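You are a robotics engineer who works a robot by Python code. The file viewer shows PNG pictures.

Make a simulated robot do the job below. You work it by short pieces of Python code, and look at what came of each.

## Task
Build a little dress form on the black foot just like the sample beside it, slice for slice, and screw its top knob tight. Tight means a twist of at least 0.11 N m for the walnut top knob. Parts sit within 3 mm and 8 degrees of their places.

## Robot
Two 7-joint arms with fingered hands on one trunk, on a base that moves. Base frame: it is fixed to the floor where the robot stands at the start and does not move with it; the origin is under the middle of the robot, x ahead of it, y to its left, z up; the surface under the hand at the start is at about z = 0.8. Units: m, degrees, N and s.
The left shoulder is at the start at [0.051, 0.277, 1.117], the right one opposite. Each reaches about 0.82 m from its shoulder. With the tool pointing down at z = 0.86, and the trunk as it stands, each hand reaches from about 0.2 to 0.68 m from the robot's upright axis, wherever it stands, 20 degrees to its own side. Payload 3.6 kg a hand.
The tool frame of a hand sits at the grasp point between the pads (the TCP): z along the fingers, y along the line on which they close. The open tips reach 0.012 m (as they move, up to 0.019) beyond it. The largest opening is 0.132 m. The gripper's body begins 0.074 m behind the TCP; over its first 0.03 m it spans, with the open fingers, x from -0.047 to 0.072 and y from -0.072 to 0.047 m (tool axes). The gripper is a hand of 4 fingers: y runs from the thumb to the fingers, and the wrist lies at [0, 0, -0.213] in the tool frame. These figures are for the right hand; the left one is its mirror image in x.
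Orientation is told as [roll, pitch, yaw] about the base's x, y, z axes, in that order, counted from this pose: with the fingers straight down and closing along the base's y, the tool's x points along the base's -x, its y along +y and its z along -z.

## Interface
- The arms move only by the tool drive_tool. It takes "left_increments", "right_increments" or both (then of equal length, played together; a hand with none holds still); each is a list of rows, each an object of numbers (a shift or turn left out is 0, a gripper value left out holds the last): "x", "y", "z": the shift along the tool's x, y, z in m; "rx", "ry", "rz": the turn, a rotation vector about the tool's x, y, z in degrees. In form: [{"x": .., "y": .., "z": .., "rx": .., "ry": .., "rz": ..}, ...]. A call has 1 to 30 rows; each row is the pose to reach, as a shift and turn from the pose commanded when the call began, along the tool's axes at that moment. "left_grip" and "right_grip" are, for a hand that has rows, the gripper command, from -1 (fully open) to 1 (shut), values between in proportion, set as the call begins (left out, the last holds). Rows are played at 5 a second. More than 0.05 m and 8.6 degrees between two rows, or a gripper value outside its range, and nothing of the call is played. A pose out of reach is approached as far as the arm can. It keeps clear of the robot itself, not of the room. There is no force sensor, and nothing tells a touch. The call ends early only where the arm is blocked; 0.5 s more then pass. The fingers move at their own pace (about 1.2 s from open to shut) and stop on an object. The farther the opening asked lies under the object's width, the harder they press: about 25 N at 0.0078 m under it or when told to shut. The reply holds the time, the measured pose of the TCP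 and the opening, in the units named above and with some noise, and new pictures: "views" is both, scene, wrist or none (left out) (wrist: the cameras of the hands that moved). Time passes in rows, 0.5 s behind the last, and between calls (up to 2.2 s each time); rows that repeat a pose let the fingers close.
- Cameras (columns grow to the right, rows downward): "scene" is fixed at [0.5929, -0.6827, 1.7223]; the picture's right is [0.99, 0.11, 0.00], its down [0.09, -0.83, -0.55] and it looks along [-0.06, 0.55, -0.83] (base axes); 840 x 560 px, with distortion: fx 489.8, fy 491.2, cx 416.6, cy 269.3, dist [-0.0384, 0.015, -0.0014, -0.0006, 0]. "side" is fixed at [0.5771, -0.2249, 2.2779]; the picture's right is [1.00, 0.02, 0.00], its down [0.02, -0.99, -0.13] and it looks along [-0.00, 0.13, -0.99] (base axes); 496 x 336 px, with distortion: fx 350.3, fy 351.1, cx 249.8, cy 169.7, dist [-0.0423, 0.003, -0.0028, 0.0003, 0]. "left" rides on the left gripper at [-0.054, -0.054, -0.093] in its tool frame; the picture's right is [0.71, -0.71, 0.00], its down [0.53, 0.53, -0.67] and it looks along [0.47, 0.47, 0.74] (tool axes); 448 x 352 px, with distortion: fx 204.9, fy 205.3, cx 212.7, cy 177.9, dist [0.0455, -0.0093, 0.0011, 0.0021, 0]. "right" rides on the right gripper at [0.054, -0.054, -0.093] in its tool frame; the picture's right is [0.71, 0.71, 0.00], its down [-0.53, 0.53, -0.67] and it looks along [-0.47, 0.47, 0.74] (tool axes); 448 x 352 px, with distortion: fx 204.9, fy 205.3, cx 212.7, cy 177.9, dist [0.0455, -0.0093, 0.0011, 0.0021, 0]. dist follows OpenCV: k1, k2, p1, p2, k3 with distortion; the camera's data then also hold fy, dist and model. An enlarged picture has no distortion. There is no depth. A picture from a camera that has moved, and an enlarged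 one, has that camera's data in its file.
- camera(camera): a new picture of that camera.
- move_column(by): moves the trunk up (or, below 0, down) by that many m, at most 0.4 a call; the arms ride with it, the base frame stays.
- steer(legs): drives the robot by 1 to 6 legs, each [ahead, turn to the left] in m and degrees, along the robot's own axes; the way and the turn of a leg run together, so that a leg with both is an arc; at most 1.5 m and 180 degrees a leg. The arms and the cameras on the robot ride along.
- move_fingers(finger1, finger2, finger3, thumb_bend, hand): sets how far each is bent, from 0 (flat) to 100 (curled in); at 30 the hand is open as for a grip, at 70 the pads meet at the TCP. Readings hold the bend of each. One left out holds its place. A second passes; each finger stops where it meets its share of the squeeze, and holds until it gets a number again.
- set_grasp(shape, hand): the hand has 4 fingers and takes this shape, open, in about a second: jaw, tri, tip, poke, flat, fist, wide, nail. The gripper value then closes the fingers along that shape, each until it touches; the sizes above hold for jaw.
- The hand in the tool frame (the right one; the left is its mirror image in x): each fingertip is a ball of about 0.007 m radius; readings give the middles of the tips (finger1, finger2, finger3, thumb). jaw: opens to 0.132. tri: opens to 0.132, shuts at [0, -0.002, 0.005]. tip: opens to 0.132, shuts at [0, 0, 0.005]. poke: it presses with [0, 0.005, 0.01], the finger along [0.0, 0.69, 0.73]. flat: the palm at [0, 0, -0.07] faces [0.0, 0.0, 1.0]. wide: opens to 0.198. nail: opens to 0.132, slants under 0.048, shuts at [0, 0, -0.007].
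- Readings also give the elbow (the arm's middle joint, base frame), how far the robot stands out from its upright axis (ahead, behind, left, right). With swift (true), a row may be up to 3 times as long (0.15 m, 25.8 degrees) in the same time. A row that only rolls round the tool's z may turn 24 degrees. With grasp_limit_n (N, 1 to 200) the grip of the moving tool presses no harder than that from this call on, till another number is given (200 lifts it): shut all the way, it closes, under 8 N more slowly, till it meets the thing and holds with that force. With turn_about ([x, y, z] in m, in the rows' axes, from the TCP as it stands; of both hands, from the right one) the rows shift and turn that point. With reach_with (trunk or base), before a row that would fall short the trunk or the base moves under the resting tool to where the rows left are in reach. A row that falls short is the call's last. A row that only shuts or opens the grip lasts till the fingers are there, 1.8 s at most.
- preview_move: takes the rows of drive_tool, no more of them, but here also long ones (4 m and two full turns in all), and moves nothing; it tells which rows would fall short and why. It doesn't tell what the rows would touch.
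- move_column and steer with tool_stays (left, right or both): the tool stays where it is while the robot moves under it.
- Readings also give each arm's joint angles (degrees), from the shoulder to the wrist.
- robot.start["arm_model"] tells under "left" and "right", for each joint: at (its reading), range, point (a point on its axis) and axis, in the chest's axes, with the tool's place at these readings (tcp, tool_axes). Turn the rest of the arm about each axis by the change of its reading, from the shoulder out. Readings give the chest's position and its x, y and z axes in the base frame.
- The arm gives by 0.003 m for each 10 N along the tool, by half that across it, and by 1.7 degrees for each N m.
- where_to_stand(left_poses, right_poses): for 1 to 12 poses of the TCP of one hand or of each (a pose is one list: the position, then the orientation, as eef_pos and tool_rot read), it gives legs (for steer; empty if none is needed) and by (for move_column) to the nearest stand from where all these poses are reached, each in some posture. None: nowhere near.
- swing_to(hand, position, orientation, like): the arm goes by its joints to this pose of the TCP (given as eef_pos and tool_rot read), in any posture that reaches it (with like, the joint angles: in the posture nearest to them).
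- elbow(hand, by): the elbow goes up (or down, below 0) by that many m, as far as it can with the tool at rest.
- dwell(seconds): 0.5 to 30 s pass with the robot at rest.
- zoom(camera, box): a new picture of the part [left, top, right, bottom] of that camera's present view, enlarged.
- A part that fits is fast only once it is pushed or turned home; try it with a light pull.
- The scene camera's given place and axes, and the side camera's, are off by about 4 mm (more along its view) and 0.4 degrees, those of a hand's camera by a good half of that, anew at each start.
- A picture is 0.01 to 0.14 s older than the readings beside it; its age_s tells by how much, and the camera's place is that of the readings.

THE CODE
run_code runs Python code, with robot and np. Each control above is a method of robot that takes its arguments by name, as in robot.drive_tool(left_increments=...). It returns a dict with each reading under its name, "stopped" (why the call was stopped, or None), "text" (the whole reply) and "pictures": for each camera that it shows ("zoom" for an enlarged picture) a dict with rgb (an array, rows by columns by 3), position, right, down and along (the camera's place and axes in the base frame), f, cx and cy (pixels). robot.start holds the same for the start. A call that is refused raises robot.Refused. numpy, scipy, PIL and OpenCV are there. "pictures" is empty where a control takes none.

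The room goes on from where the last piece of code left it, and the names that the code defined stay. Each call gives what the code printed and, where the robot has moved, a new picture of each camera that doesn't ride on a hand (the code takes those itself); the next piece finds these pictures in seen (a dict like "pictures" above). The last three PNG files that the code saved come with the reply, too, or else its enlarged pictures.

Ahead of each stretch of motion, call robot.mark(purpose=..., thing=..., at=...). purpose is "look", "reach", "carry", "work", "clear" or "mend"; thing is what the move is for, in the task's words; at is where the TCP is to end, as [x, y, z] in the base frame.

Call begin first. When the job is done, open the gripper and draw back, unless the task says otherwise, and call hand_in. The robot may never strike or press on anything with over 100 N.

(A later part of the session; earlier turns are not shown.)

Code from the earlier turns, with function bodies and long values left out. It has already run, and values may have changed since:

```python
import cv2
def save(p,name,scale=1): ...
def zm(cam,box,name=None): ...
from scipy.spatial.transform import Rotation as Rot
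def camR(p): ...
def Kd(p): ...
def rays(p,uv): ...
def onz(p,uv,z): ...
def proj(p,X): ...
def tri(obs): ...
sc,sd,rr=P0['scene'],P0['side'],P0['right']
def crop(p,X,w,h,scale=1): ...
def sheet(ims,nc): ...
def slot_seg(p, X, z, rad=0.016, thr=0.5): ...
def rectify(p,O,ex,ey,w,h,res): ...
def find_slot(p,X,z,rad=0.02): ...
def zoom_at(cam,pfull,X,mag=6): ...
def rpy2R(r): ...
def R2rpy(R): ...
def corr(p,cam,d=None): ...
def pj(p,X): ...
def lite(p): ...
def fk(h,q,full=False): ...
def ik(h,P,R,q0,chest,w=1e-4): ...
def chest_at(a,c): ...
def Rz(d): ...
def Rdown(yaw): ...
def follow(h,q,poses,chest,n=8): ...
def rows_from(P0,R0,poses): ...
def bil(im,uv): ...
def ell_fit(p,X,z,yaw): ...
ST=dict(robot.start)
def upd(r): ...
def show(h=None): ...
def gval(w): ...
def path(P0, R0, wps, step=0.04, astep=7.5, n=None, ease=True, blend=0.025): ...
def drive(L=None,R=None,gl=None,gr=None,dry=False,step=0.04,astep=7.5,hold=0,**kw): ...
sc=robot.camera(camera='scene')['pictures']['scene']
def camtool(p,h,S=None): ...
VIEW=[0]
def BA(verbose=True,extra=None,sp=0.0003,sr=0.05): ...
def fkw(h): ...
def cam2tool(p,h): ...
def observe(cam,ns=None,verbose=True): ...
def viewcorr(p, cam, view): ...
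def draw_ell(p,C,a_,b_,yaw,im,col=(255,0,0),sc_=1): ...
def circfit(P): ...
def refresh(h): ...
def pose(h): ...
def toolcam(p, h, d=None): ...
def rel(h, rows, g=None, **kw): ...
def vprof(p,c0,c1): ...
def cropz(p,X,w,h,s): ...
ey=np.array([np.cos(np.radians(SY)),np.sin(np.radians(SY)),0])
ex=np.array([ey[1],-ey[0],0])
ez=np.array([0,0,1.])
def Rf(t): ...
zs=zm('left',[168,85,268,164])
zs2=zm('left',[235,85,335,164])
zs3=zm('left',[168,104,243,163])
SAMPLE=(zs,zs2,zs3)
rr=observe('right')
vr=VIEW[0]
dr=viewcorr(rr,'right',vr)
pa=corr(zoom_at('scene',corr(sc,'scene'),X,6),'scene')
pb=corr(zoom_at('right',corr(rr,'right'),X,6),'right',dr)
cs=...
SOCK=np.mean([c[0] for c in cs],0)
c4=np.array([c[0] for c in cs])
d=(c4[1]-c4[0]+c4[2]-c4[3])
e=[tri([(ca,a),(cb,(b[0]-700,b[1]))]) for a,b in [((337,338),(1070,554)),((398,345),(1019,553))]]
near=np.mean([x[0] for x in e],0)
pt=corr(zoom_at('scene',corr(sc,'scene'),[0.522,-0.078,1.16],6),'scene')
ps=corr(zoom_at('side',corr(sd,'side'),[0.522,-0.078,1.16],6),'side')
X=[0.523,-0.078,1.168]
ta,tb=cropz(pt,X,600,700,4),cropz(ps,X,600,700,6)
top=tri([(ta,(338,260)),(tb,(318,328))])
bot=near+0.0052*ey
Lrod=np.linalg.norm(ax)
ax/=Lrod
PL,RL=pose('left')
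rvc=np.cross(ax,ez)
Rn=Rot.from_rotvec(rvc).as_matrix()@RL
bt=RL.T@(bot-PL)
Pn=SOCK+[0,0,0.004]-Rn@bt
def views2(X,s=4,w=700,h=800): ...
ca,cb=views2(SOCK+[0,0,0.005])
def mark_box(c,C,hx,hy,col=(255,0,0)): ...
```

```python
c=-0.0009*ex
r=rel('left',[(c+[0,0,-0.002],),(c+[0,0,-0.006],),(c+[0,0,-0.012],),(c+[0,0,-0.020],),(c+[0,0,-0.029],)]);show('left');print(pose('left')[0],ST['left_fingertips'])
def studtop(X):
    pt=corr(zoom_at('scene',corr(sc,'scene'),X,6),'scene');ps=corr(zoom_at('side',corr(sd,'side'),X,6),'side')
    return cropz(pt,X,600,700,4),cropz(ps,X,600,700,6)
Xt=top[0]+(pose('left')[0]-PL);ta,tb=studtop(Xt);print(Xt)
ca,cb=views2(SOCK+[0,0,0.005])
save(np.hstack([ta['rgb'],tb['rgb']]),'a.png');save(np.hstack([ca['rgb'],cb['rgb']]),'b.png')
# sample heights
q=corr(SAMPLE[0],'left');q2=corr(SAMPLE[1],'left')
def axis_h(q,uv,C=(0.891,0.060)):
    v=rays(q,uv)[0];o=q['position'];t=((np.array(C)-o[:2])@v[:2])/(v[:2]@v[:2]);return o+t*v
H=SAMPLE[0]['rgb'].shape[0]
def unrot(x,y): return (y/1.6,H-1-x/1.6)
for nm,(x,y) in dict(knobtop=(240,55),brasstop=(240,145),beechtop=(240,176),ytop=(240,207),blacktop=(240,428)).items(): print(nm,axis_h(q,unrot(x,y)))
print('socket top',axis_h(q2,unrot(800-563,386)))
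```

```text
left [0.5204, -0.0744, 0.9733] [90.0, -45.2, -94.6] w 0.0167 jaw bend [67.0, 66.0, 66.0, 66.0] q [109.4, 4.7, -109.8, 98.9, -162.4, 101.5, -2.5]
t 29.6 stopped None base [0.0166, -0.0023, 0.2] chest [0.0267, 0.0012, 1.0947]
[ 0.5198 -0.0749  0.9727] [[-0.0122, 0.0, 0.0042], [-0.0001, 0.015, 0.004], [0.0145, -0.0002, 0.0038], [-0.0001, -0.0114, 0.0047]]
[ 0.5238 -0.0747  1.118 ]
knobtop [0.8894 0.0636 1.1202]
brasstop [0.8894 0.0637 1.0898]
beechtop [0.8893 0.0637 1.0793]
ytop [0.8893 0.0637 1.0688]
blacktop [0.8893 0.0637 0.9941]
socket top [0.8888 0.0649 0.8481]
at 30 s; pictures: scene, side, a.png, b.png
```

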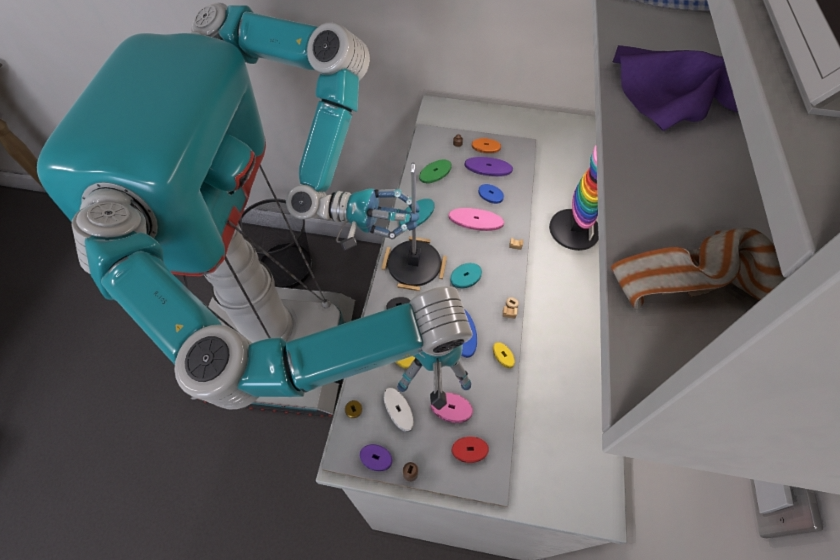

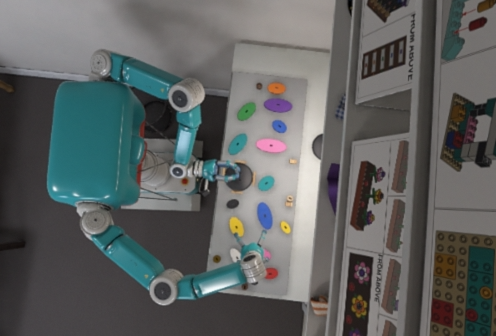

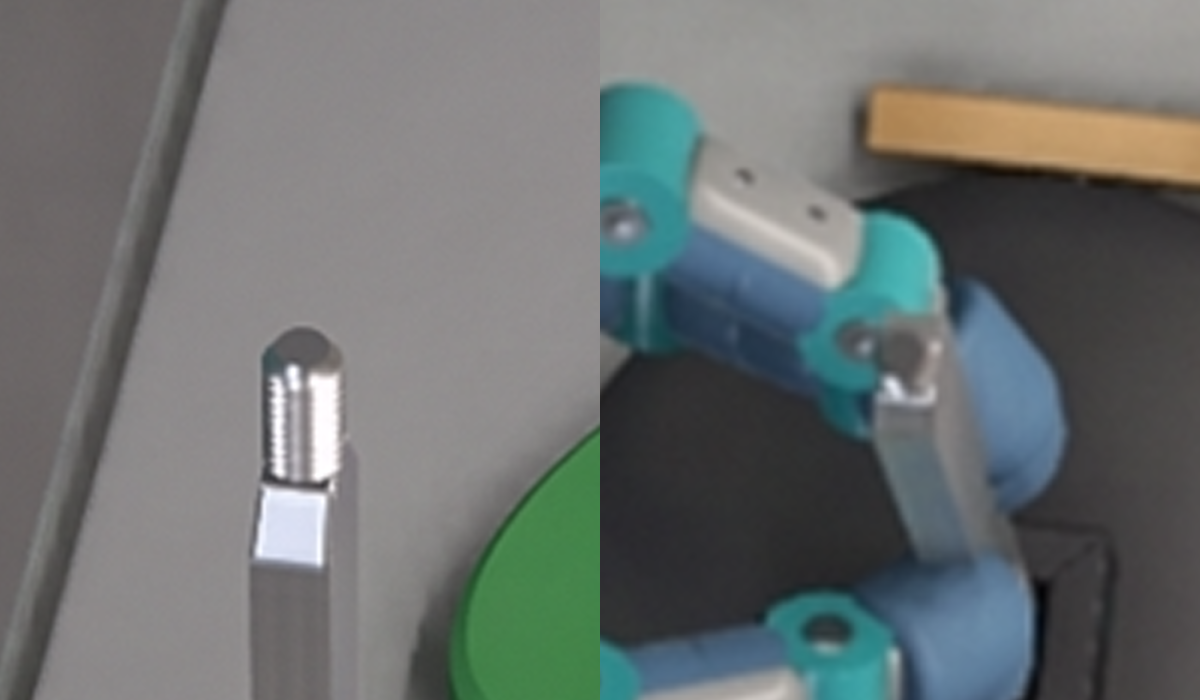

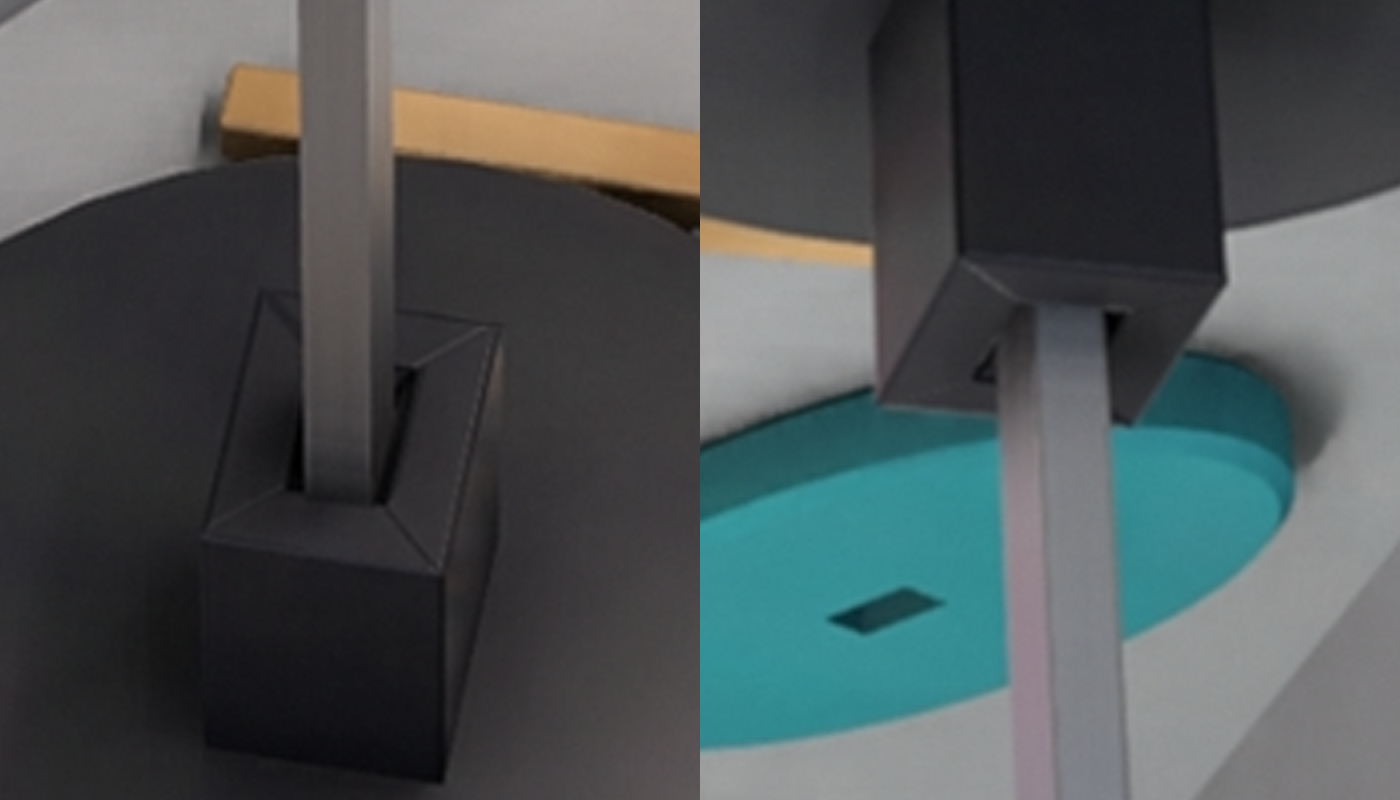

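```python
TPL=ta['rgb'][322:400,255:352].copy();TPL0=np.array([302-255,348-322.])
def stud_uv(X):
    pt=corr(zoom_at('scene',corr(sc,'scene'),X,6),'scene');c=cropz(pt,X,600,700,4)
    m=cv2.matchTemplate(c['rgb'],TPL,cv2.TM_CCOEFF_NORMED);_,s,_,loc=cv2.minMaxLoc(m)
    return c,np.array(loc)+TPL0,s
def stud_y(X,y):
    c,uv,s=stud_uv(X);v=rays(c,uv)[0];return c['position']+v*(y-c['position'][1])/v[1],s
print(stud_y(Xt,-0.0747))
robot.mark(purpose='work',thing='rod',at=[0.520,-0.0745,0.96])
r=rel('left',[([0,0,-0.005],),([0,0,-0.009],),([0,0,-0.0125],)]);show('left');print(pose('left')[0],ST['left_fingertips'])
print(stud_y(Xt-[0,0,0.012],-0.0747))
```

```text
(array([ 0.5239, -0.0747,  1.1182]), 0.9997703433036804)
left [0.5205, -0.0742, 0.9636] [90.6, -45.3, -95.0] w 0.0168 jaw bend [67.0, 66.0, 66.0, 66.0] q [108.4, 3.8, -110.9, 97.9, -163.3, 101.7, -1.7]
t 30.6 stopped None base [0.0166, -0.0023, 0.2] chest [0.0262, 0.0012, 1.0948]
[ 0.5206 -0.0743  0.9636] [[-0.0122, 0.0, 0.0042], [-0.0001, 0.015, 0.004], [0.0145, -0.0002, 0.0038], [-0.0005, -0.0123, 0.0034]]
(array([ 0.5246, -0.0747,  1.1106]), 0.9926723837852478)
at 31 s; pictures: scene, side, 285_zoom.png, 288_zoom.png
```

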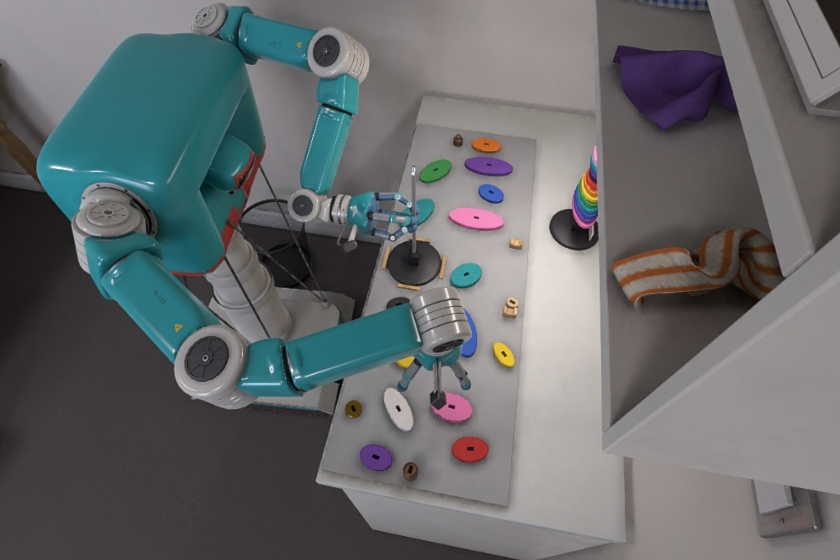

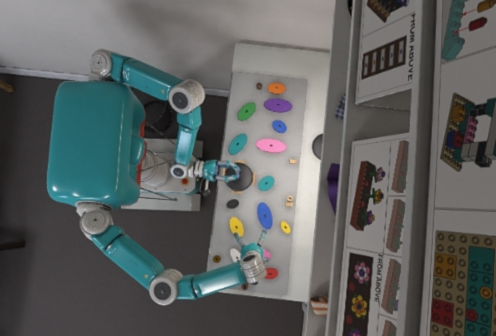

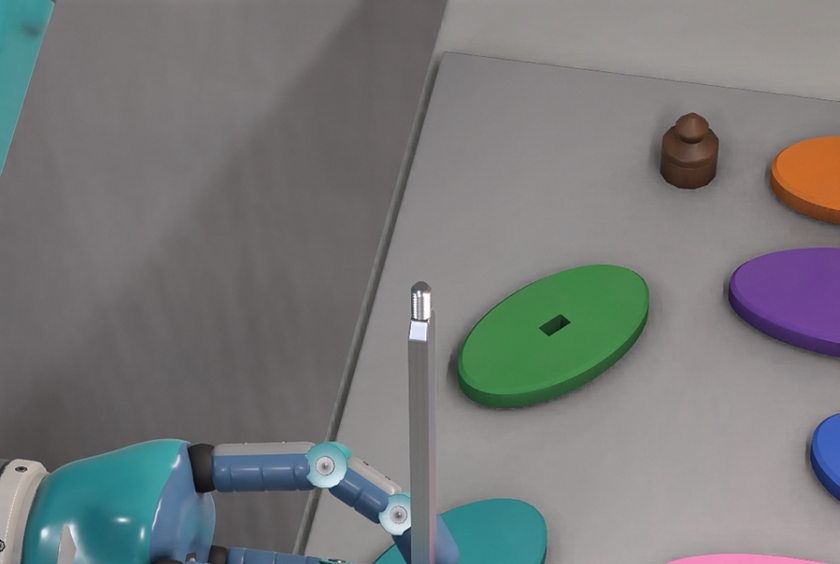

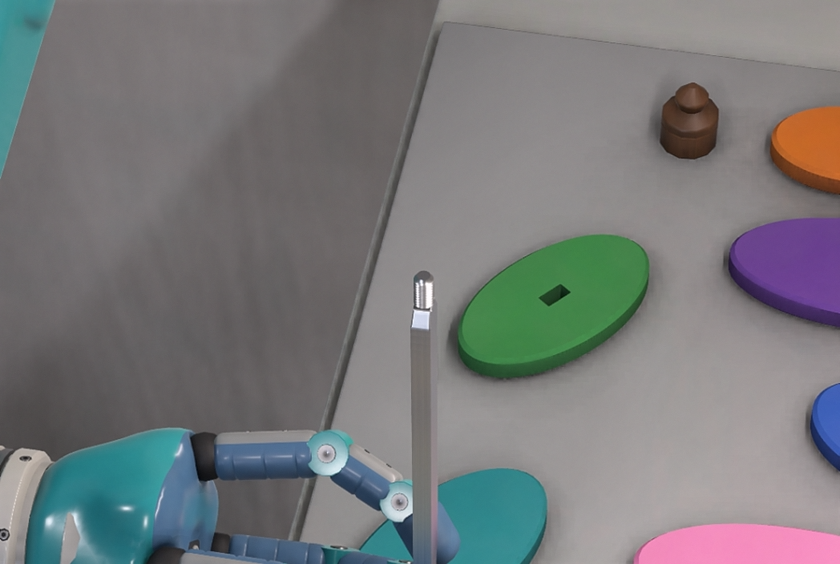

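```python
r=rel('left',[([0,0,-0.001],),([0,0,-0.003],),([0,0,-0.005],)],g=1,grasp_limit_n=25);show('left');print(pose('left')[0],ST['left_fingertips'])
print(stud_y(Xt-[0,0,0.012],-0.0747))
ta,tb=studtop(np.array([0.5244,-0.0745,1.109]));save(np.hstack([ta['rgb'],tb['rgb']]),'a.png')
ca,cb=views2(SOCK+[0,0,0.005]);save(np.hstack([ca['rgb'],cb['rgb']]),'b.png')
z2=zm('left',[150,105,280,207]);save(z2,'c.png',2)
```

```text
left [0.5215, -0.0745, 0.9625] [91.5, -45.6, -95.5] w 0.0171 jaw bend [68.0, 66.0, 66.0, 66.0] q [108.0, 3.4, -111.3, 97.4, -163.8, 101.9, -1.3]
t 31.8 stopped None base [0.0166, -0.0023, 0.2] chest [0.0263, 0.0017, 1.0947]
[ 0.5218 -0.0752  0.9627] [[-0.0118, -0.0003, 0.0035], [-0.0004, 0.0133, 0.0038], [0.014, 0.0004, 0.0035], [-0.0005, -0.011, 0.0037]]
(array([ 0.5238, -0.0747,  1.1111]), 0.9943361282348633)
at 32 s; pictures: scene, side, a.png, b.png, c.png
```

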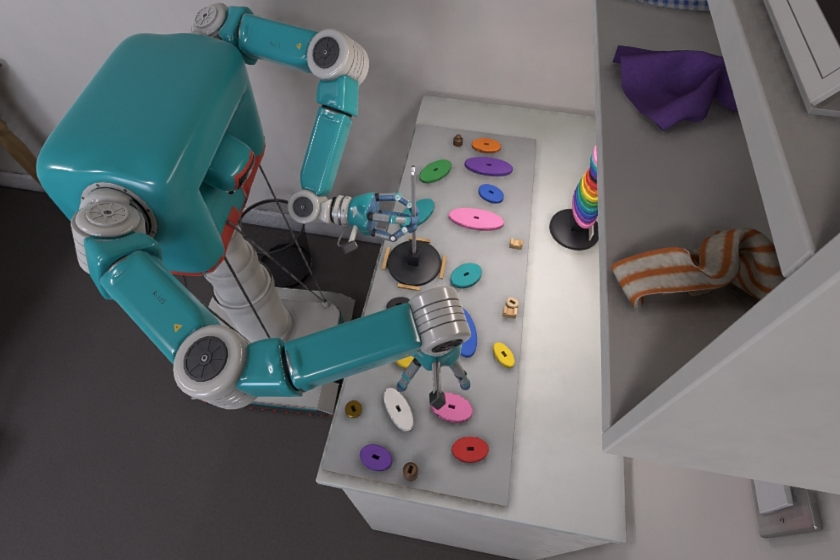

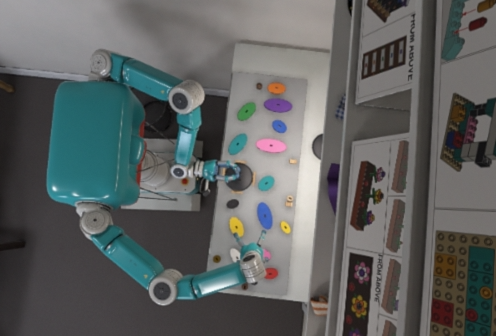

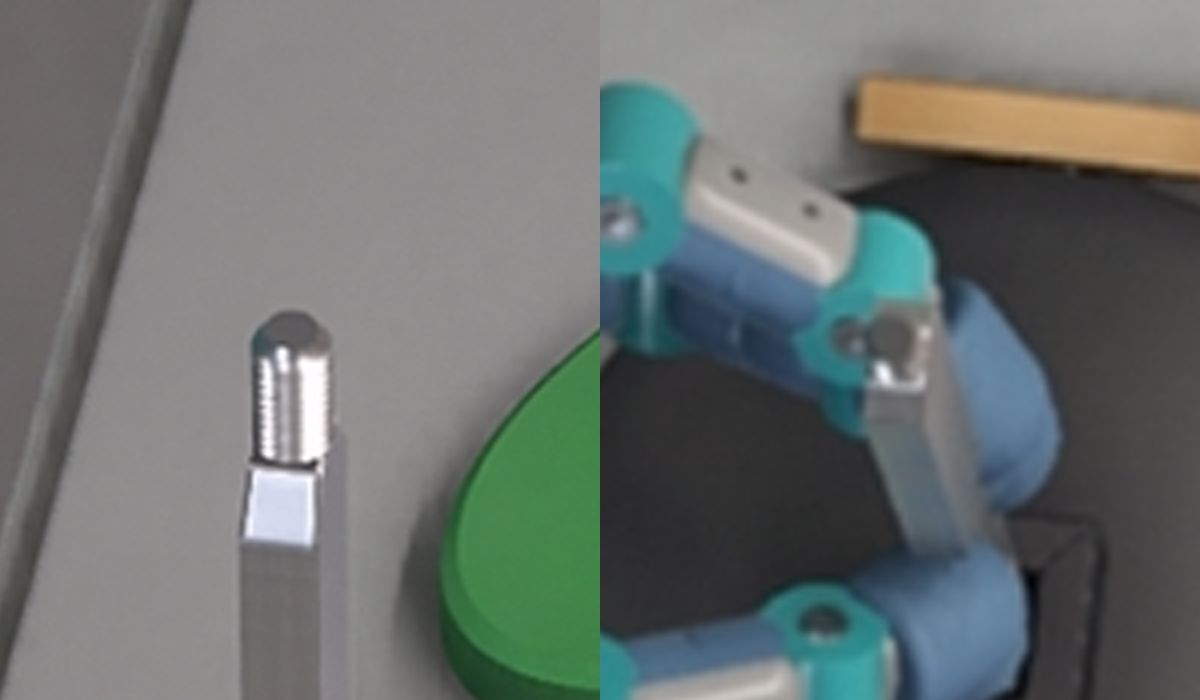

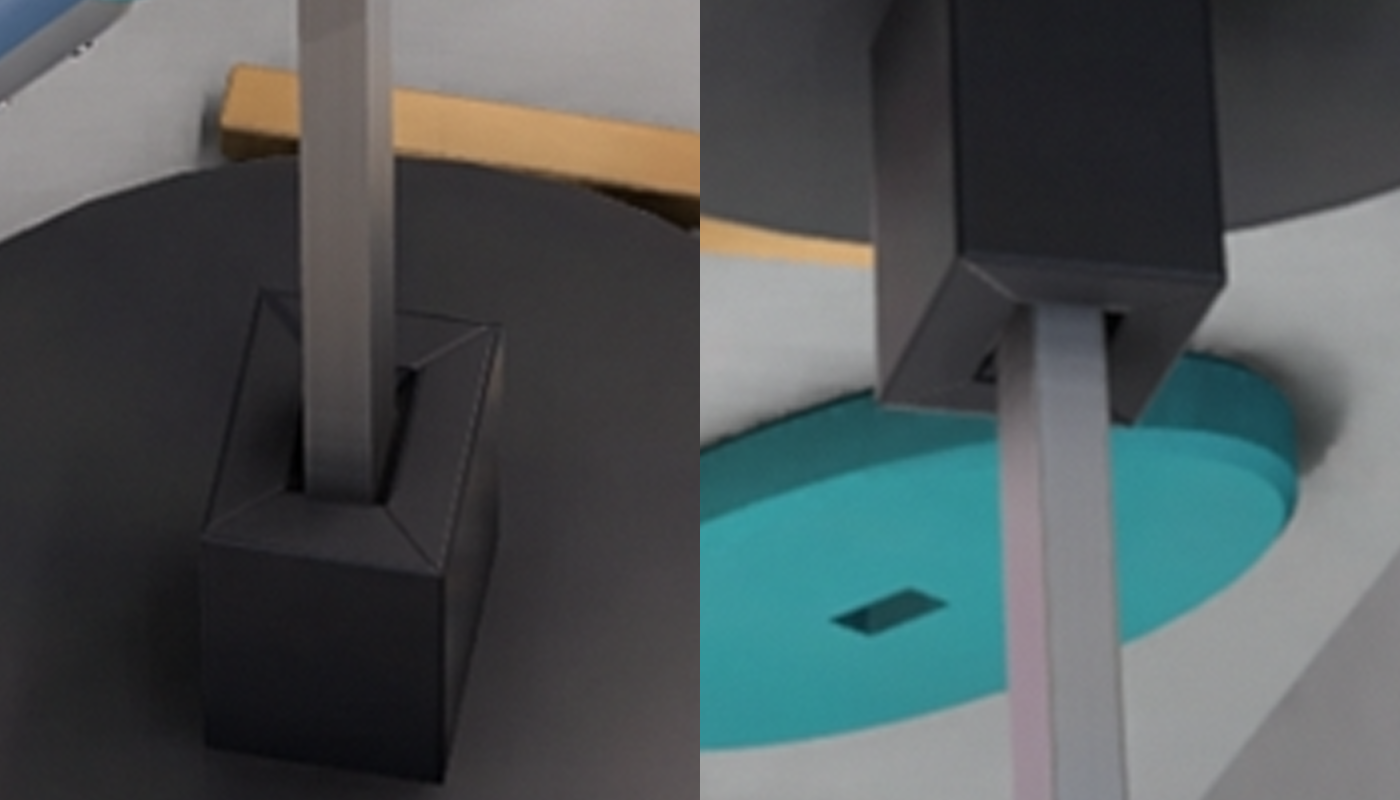

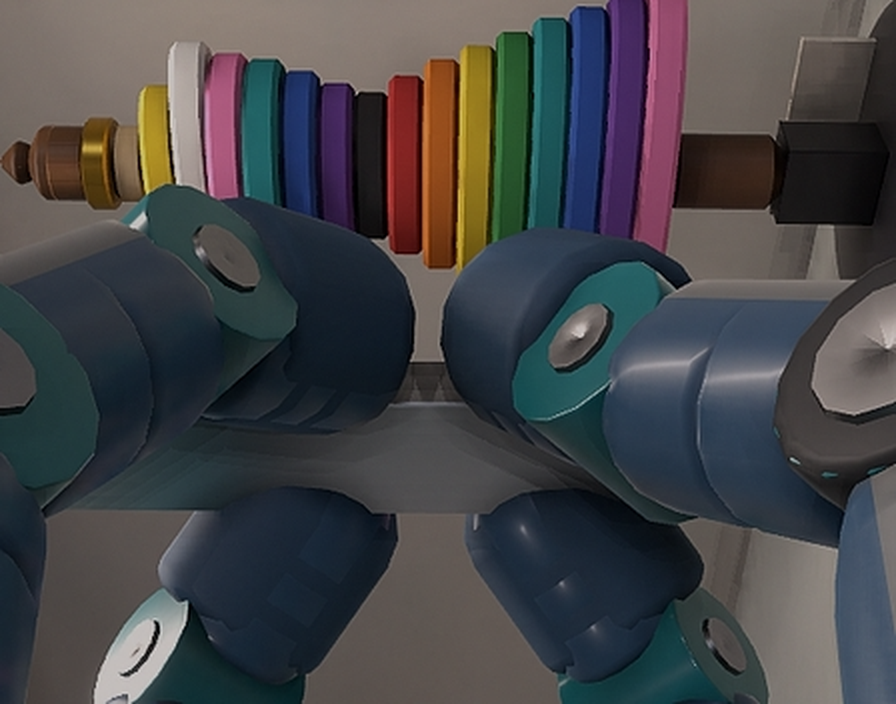

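```python
print(tri([(ta,(292,330)),(tb,(291,338))]))
SAMPLE2=zm('left',[140,85,300,210]);save(np.rot90(SAMPLE2['rgb'],-1).copy(),'c.png',2)
r=rel('left',[([0,0,0.005],),([0,0,0.0085],),([0,0,0.0105],)]);show('left');print(pose('left')[0],ST['left_fingertips'])
print(stud_y(Xt-[0,0,0.007],-0.0745))
ta,tb=studtop(np.array([0.5244,-0.0745,1.109]));save(np.hstack([ta['rgb'],tb['rgb']]),'a.png')
ca,cb=views2(SOCK+[0,0,0.005]);save(np.hstack([ca['rgb'],cb['rgb']]),'b.png')
```

```text
(array([ 0.5236, -0.0735,  1.1099]), array([0.0001, 0.0001]))
left [0.5203, -0.0752, 0.9664] [90.0, -45.2, -94.7] w 0.0171 jaw bend [68.0, 66.0, 66.0, 66.0] q [108.8, 4.0, -110.5, 98.3, -162.7, 101.5, -1.9]
t 32.9 stopped None base [0.0166, -0.0023, 0.2] chest [0.0268, 0.0004, 1.0933]
[ 0.5206 -0.0751  0.9659] [[-0.0118, -0.0003, 0.0035], [-0.0004, 0.0133, 0.0038], [0.014, 0.0004, 0.0035], [-0.0005, -0.011, 0.0037]]
(array([ 0.5223, -0.0745,  1.1124]), 0.9944429397583008)
at 33 s; pictures: scene, side, c.png, a.png, b.png
```

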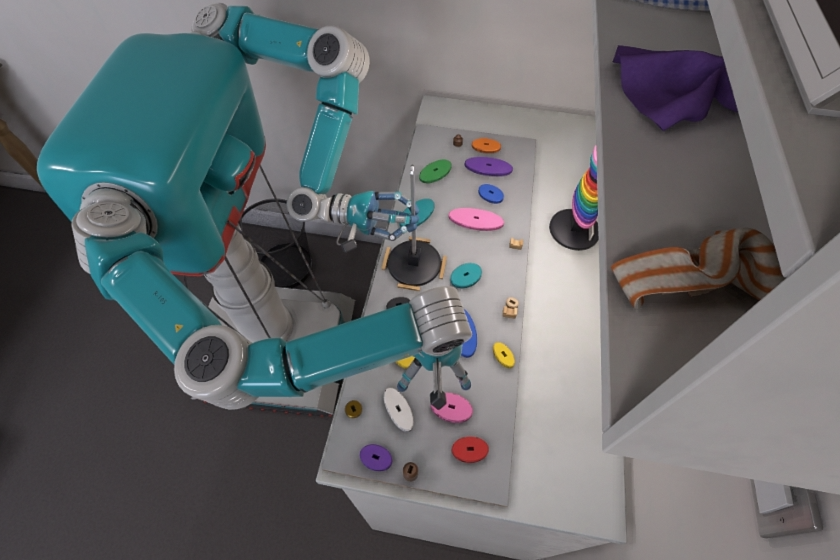

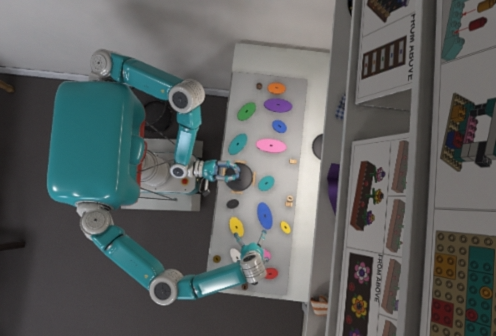

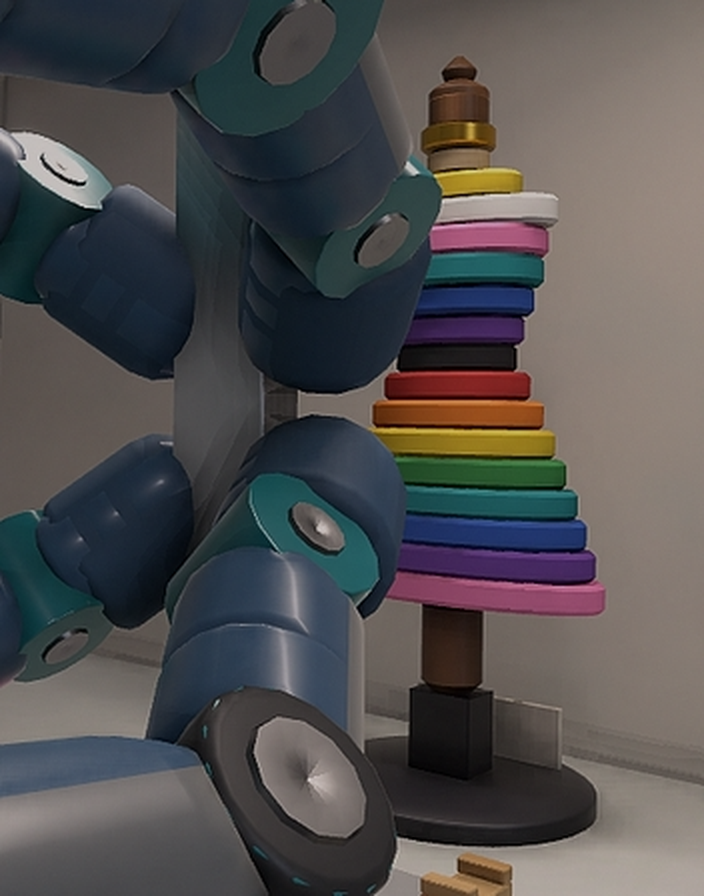

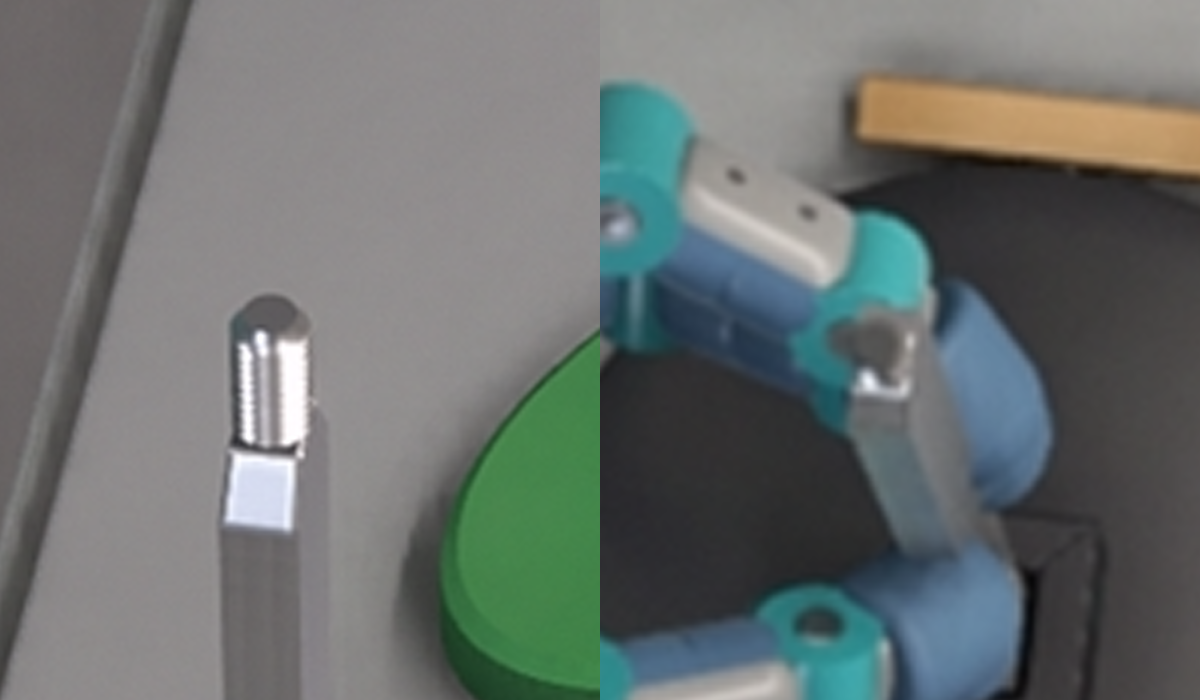

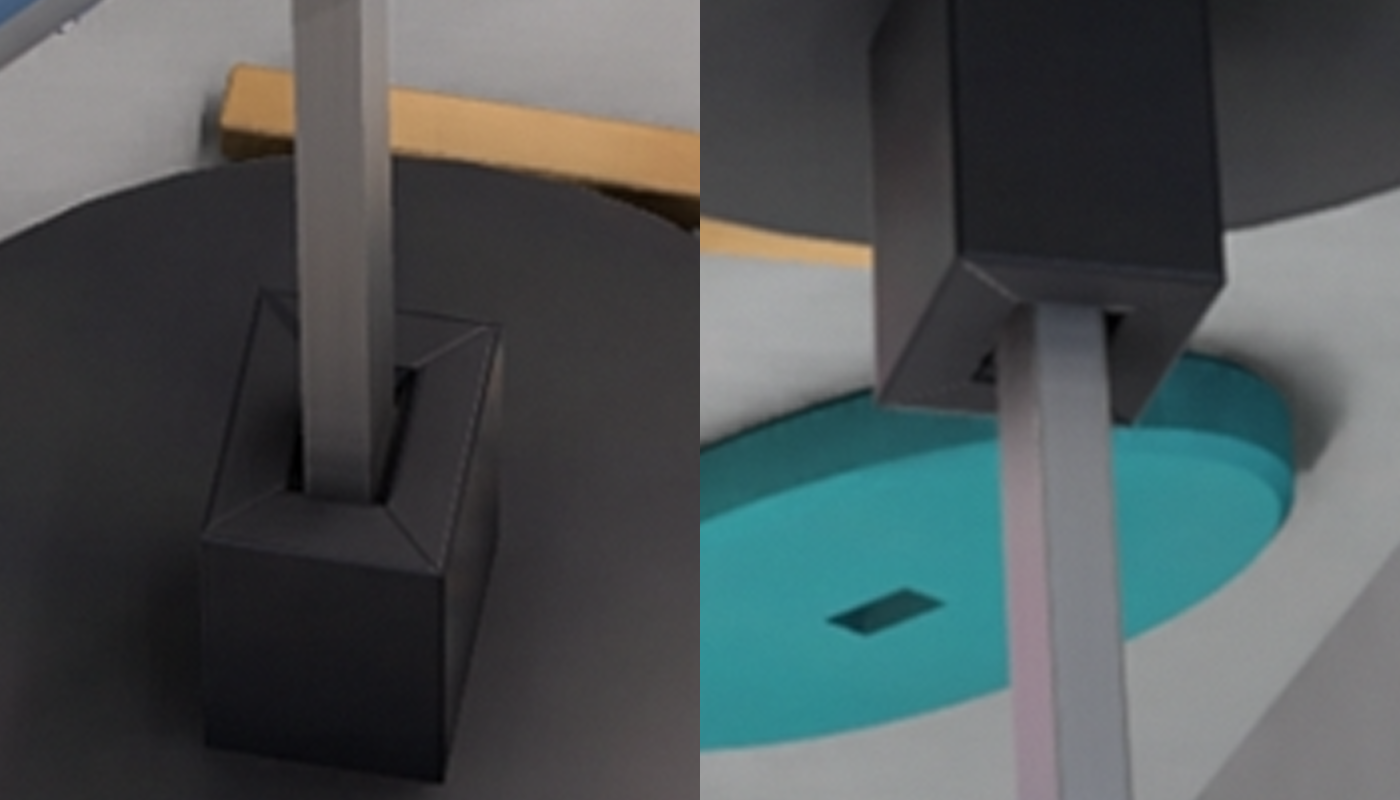

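```python
print(tri([(ta,(270,315)),(tb,(279,341))]))
l=observe('left');dl=viewcorr(l,'left',VIEW[0])
zs=[corr(zm('left',b),'left',dl) for b in ([140,98,215,157],[195,98,270,157],[245,98,320,157])]
C=np.array([0.8897,0.063,0.97]);v=C-zs[0]['position'];v[2]=0;v/=np.linalg.norm(v);side_=np.array([v[1],-v[0],0])
ims=[rectify(z,C,side_,-ez,600,1360,0.00025) for z in zs]
im=np.maximum(np.maximum(ims[0],ims[1]),ims[2])
for zz in np.arange(0.81,1.135,0.01):
    y=int(round(679.5-(zz-0.97)/0.00025));cv2.line(im,(0,y),(30,y),(255,255,0),1);cv2.putText(im,'%.2f'%zz,(32,y+4),0,0.4,(255,255,0),1)
cv2.line(im,(300,0),(300,1360),(0,255,0),1)
save(im,'a.png');print(zs[0]['position'])
print('socket base',[tri([(ca,a),(cb,(b[0]-700,b[1]))]) for a,b in [((443,573),(960,257)),((203,541),(1226,281))]])
for uv,C in (((442,783),c4[2]),((206,747),c4[3])):
    v=rays(ca,uv)[0];o=ca['position'];t=((C[:2]-o[:2])@v[:2])/(v[:2]@v[:2]);print(o+t*v)
```

```text
(array([ 0.5223, -0.0741,  1.1119]), array([0.0002, 0.0002]))
left tealS [0.28 0.11] yaw 39.5 size 12.91 6.92
[ 0.4233 -0.144   0.9663]
socket base [(array([ 0.5341, -0.0885,  0.8548]), array([0.0001, 0.0001])), (array([ 0.5123, -0.0875,  0.8552]), array([0.0001, 0.0001]))]
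[ 0.5342 -0.0885  0.8208]
[ 0.5122 -0.087   0.8213]
at 33 s; pictures: a.png
```

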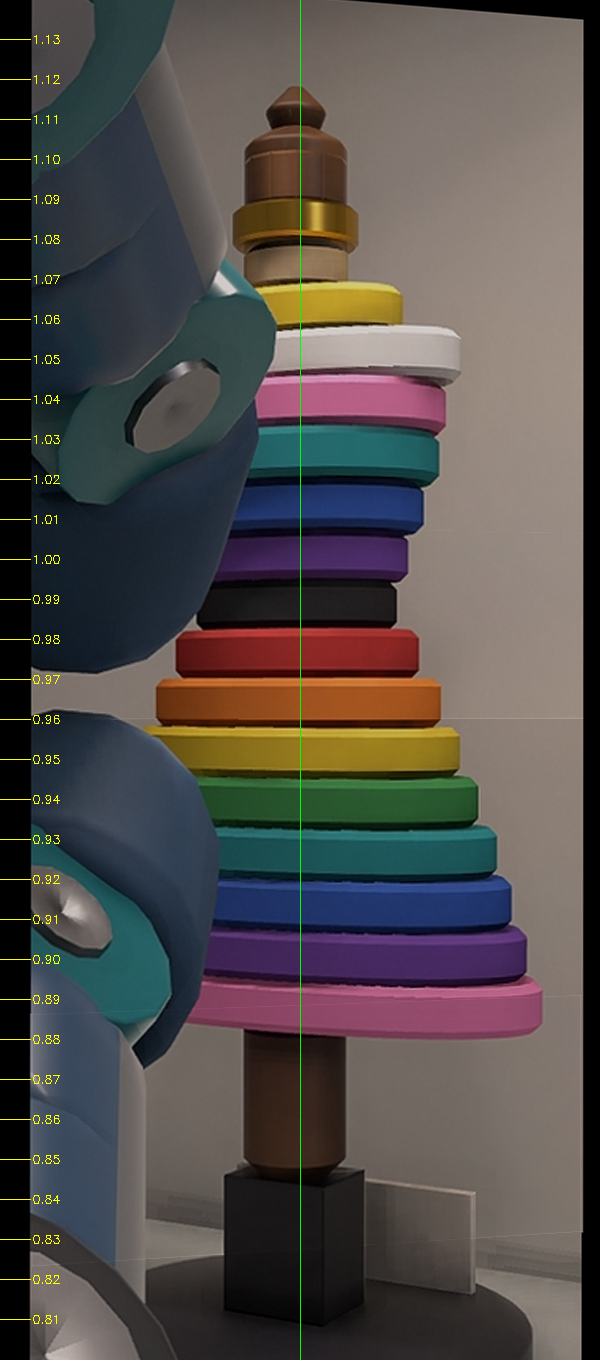

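```python
rv=0.42*ey;c=0.001*ex+0.0004*ey
robot.mark(purpose='work',thing='rod',at=[0.5215,-0.0745,0.963])
r=rel('left',[(c+[0,0,0.008],rv),(c+[0,0,0.022],rv),(c+[0,0,0.034],rv)]);print(pose('left')[0])
ca,cb=views2(SOCK+[0,0,0.005])
for c_ in (ca,cb): mark_box(c_,SOCK+[0,0,0.005],0.003,0.006);mark_box(c_,SOCK+[0,0,0.025],0.003,0.006,(0,255,0))
save(np.hstack([ca['rgb'],cb['rgb']]),'b.png')
ta,tb=studtop(np.array([0.5244,-0.0741,1.146]));save(np.hstack([ta['rgb'],tb['rgb']]),'a.png')
```

```text
[ 0.521  -0.0745  1.0009]
at 34 s; pictures: scene, side, b.png, a.png
```

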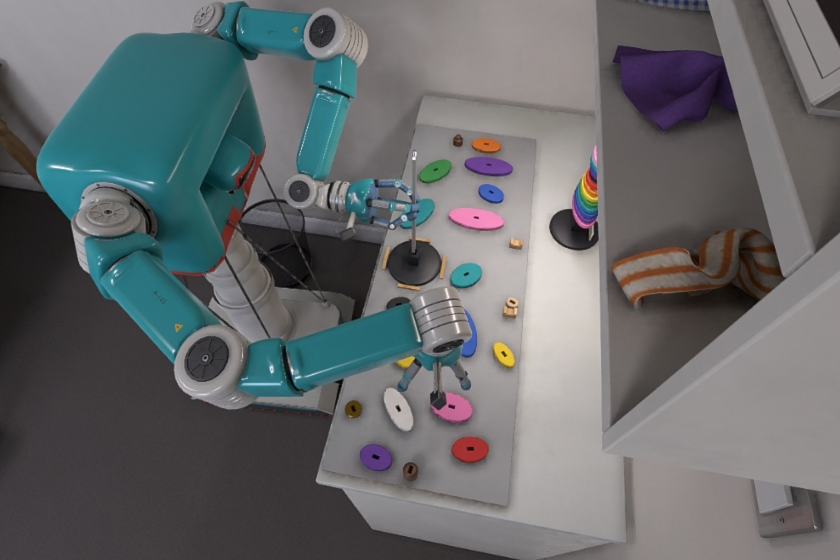

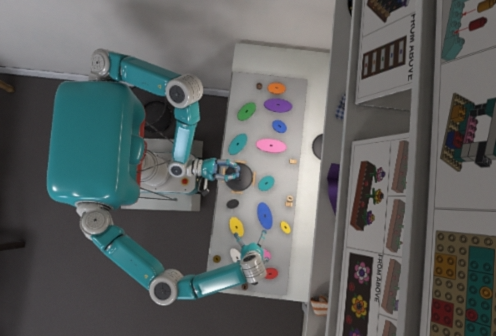

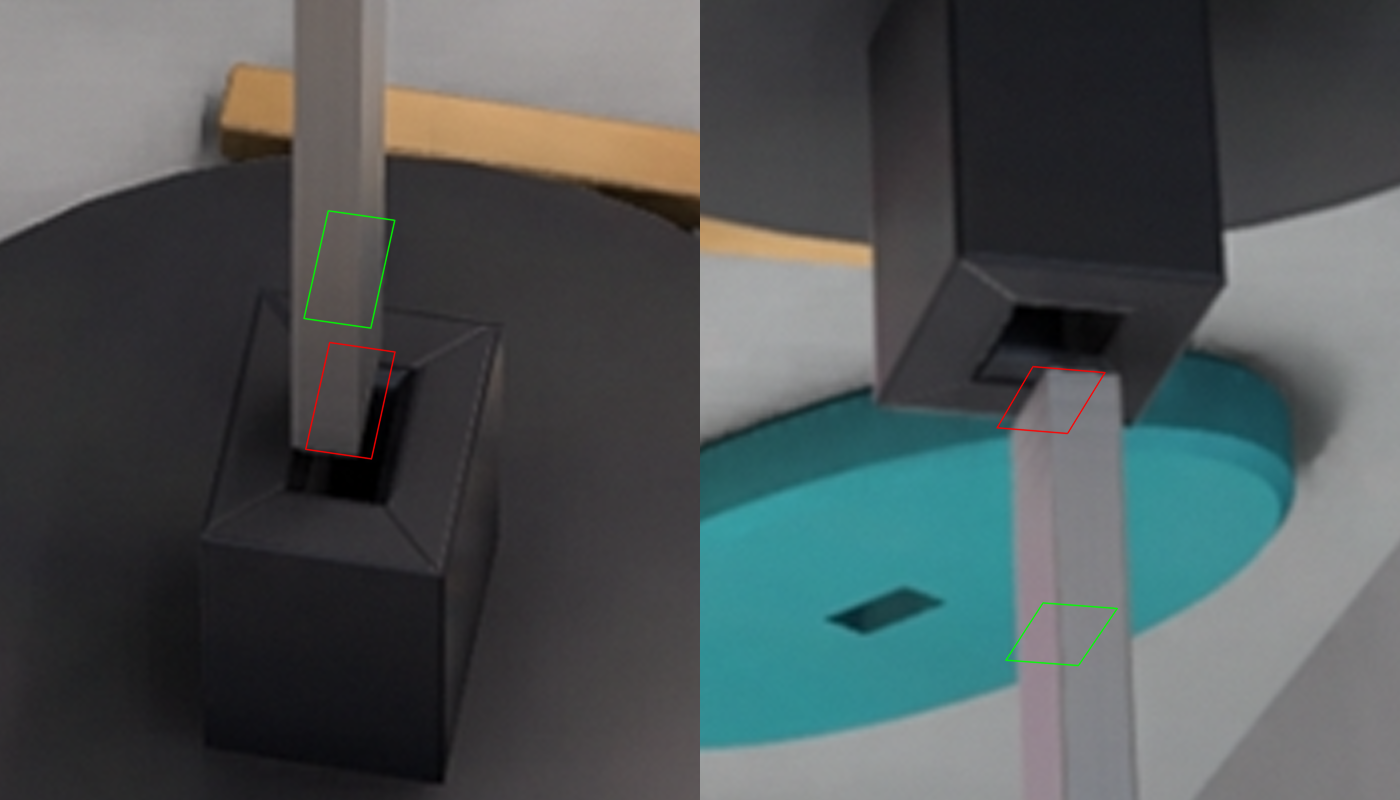

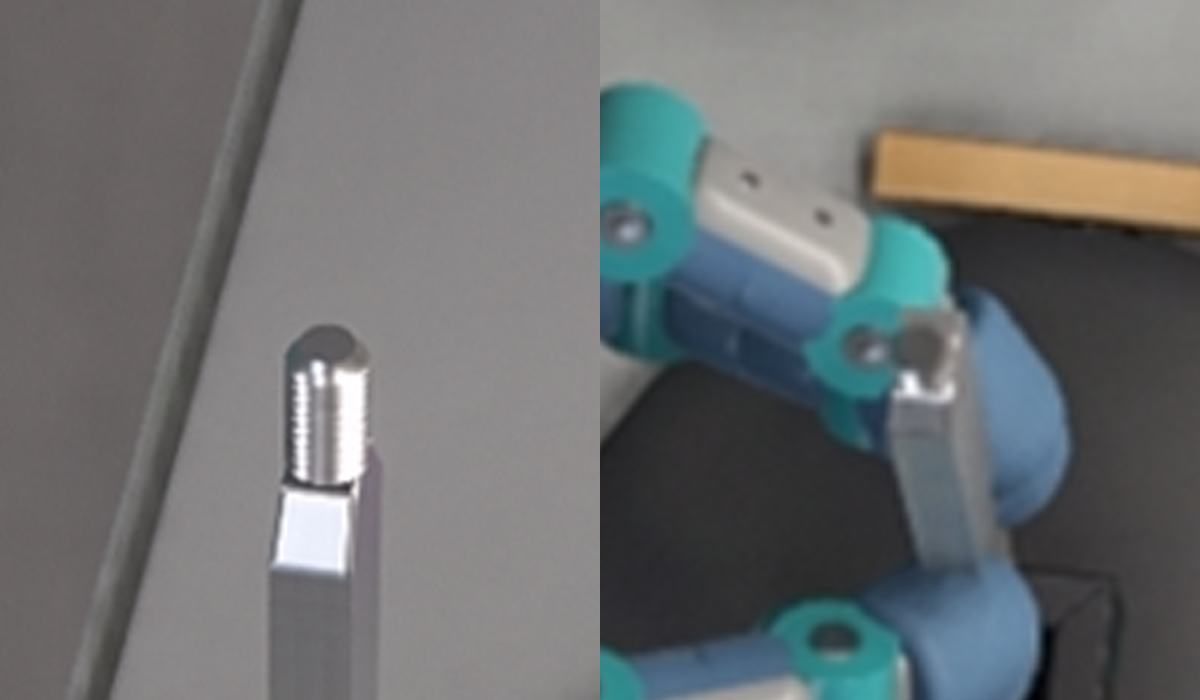

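```python
TPL2=tb['rgb'][318:408,288:358].copy();TPL20=np.array([321-288,347-318.])
def stud3(X):
    ta,tb=studtop(np.array(X))
    m=cv2.matchTemplate(ta['rgb'],TPL,cv2.TM_CCOEFF_NORMED);_,s1,_,l1=cv2.minMaxLoc(m)
    m=cv2.matchTemplate(tb['rgb'],TPL2,cv2.TM_CCOEFF_NORMED);_,s2,_,l2=cv2.minMaxLoc(m)
    X,e=tri([(ta,np.array(l1)+TPL0),(tb,np.array(l2)+TPL20)]);return X,round(s1,2),round(s2,2),e
print(stud3([0.5244,-0.0741,1.146]))
rv=-0.6*ey;c=-0.0004*ex
r=rel('left',[(c+[0,0,-0.002],rv),(c+[0,0,-0.008],rv),(c+[0,0,-0.02],rv),(c+[0,0,-0.030],rv),(c+[0,0,-0.035],rv)]);print(pose('left')[0],ST['left_tool_rot'],stud3([0.5244,-0.0741,1.111]))
r=rel('left',[([0,0,-0.003],),([0,0,-0.0065],)]);print(pose('left')[0],ST['left_tool_rot'],stud3([0.5244,-0.0741,1.111]))
ta,tb=studtop(np.array([0.5244,-0.0741,1.110]));save(np.hstack([ta['rgb'],tb['rgb']]),'a.png')
```

```text
(array([ 0.5263, -0.0738,  1.1465]), 0.98, 1.0, array([0., 0.]))
[ 0.5217 -0.0749  0.9658] [89.9, -45.3, -94.6] (array([ 0.525 , -0.0731,  1.112 ]), 0.99, 0.97, array([0.0001, 0.0001]))
[ 0.5224 -0.0738  0.9635] [90.6, -45.4, -95.0] (array([ 0.5253, -0.0725,  1.1098]), 0.99, 0.97, array([0.0001, 0.0001]))
at 36 s; pictures: scene, side, a.png
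```

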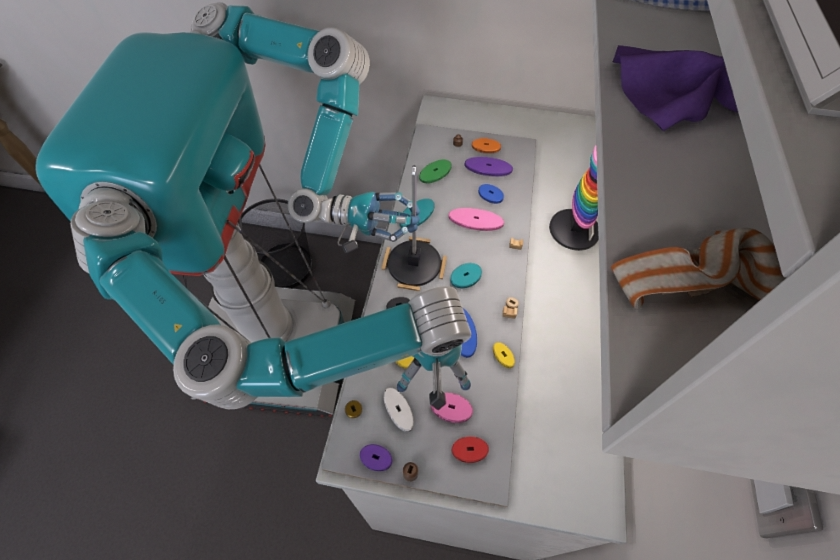

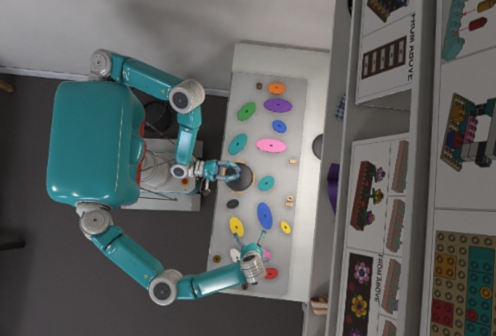

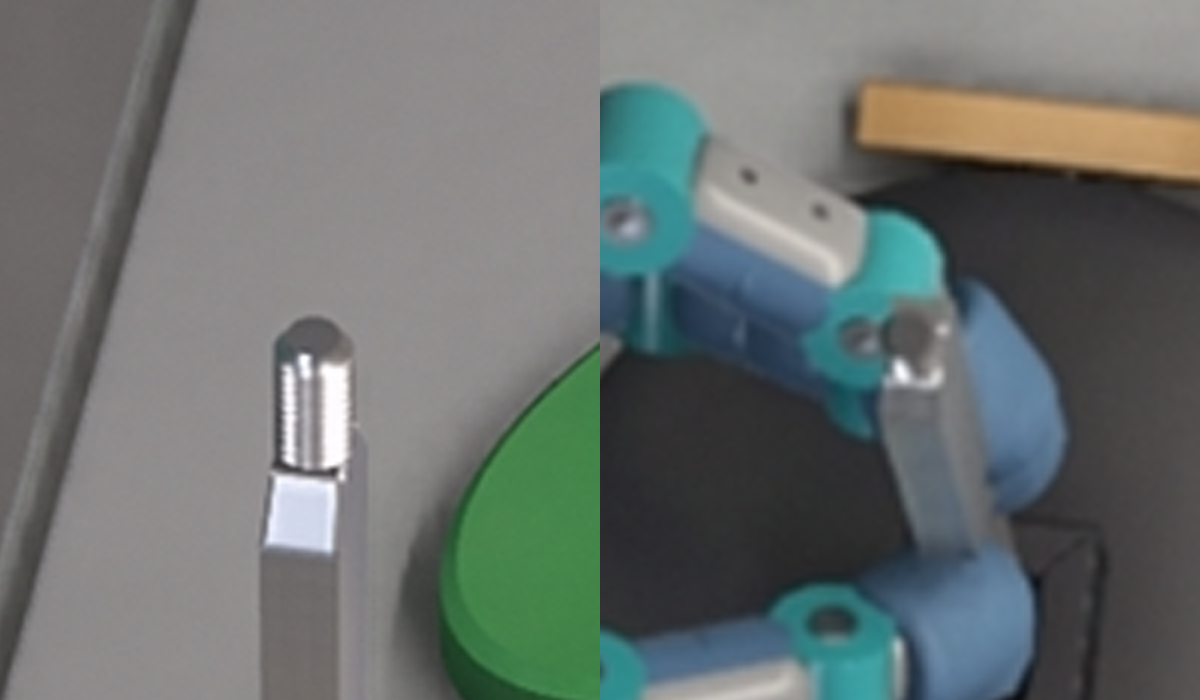

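```python
r=rel('left',[([0,0,0.003],),([0,0,0.0053],)]);print(pose('left')[0],ST['left_tool_rot'],stud3([0.5244,-0.0741,1.111]))
ta,tb=studtop(np.array([0.5244,-0.0741,1.110]));save(np.hstack([ta['rgb'],tb['rgb']]),'a.png')
```

```text
[ 0.5211 -0.0744  0.9637] [89.9, -45.2, -94.4] (array([ 0.5243, -0.0735,  1.1098]), 0.99, 0.98, array([0.0001, 0.0001]))
at 37 s; pictures: scene, side, a.png
```

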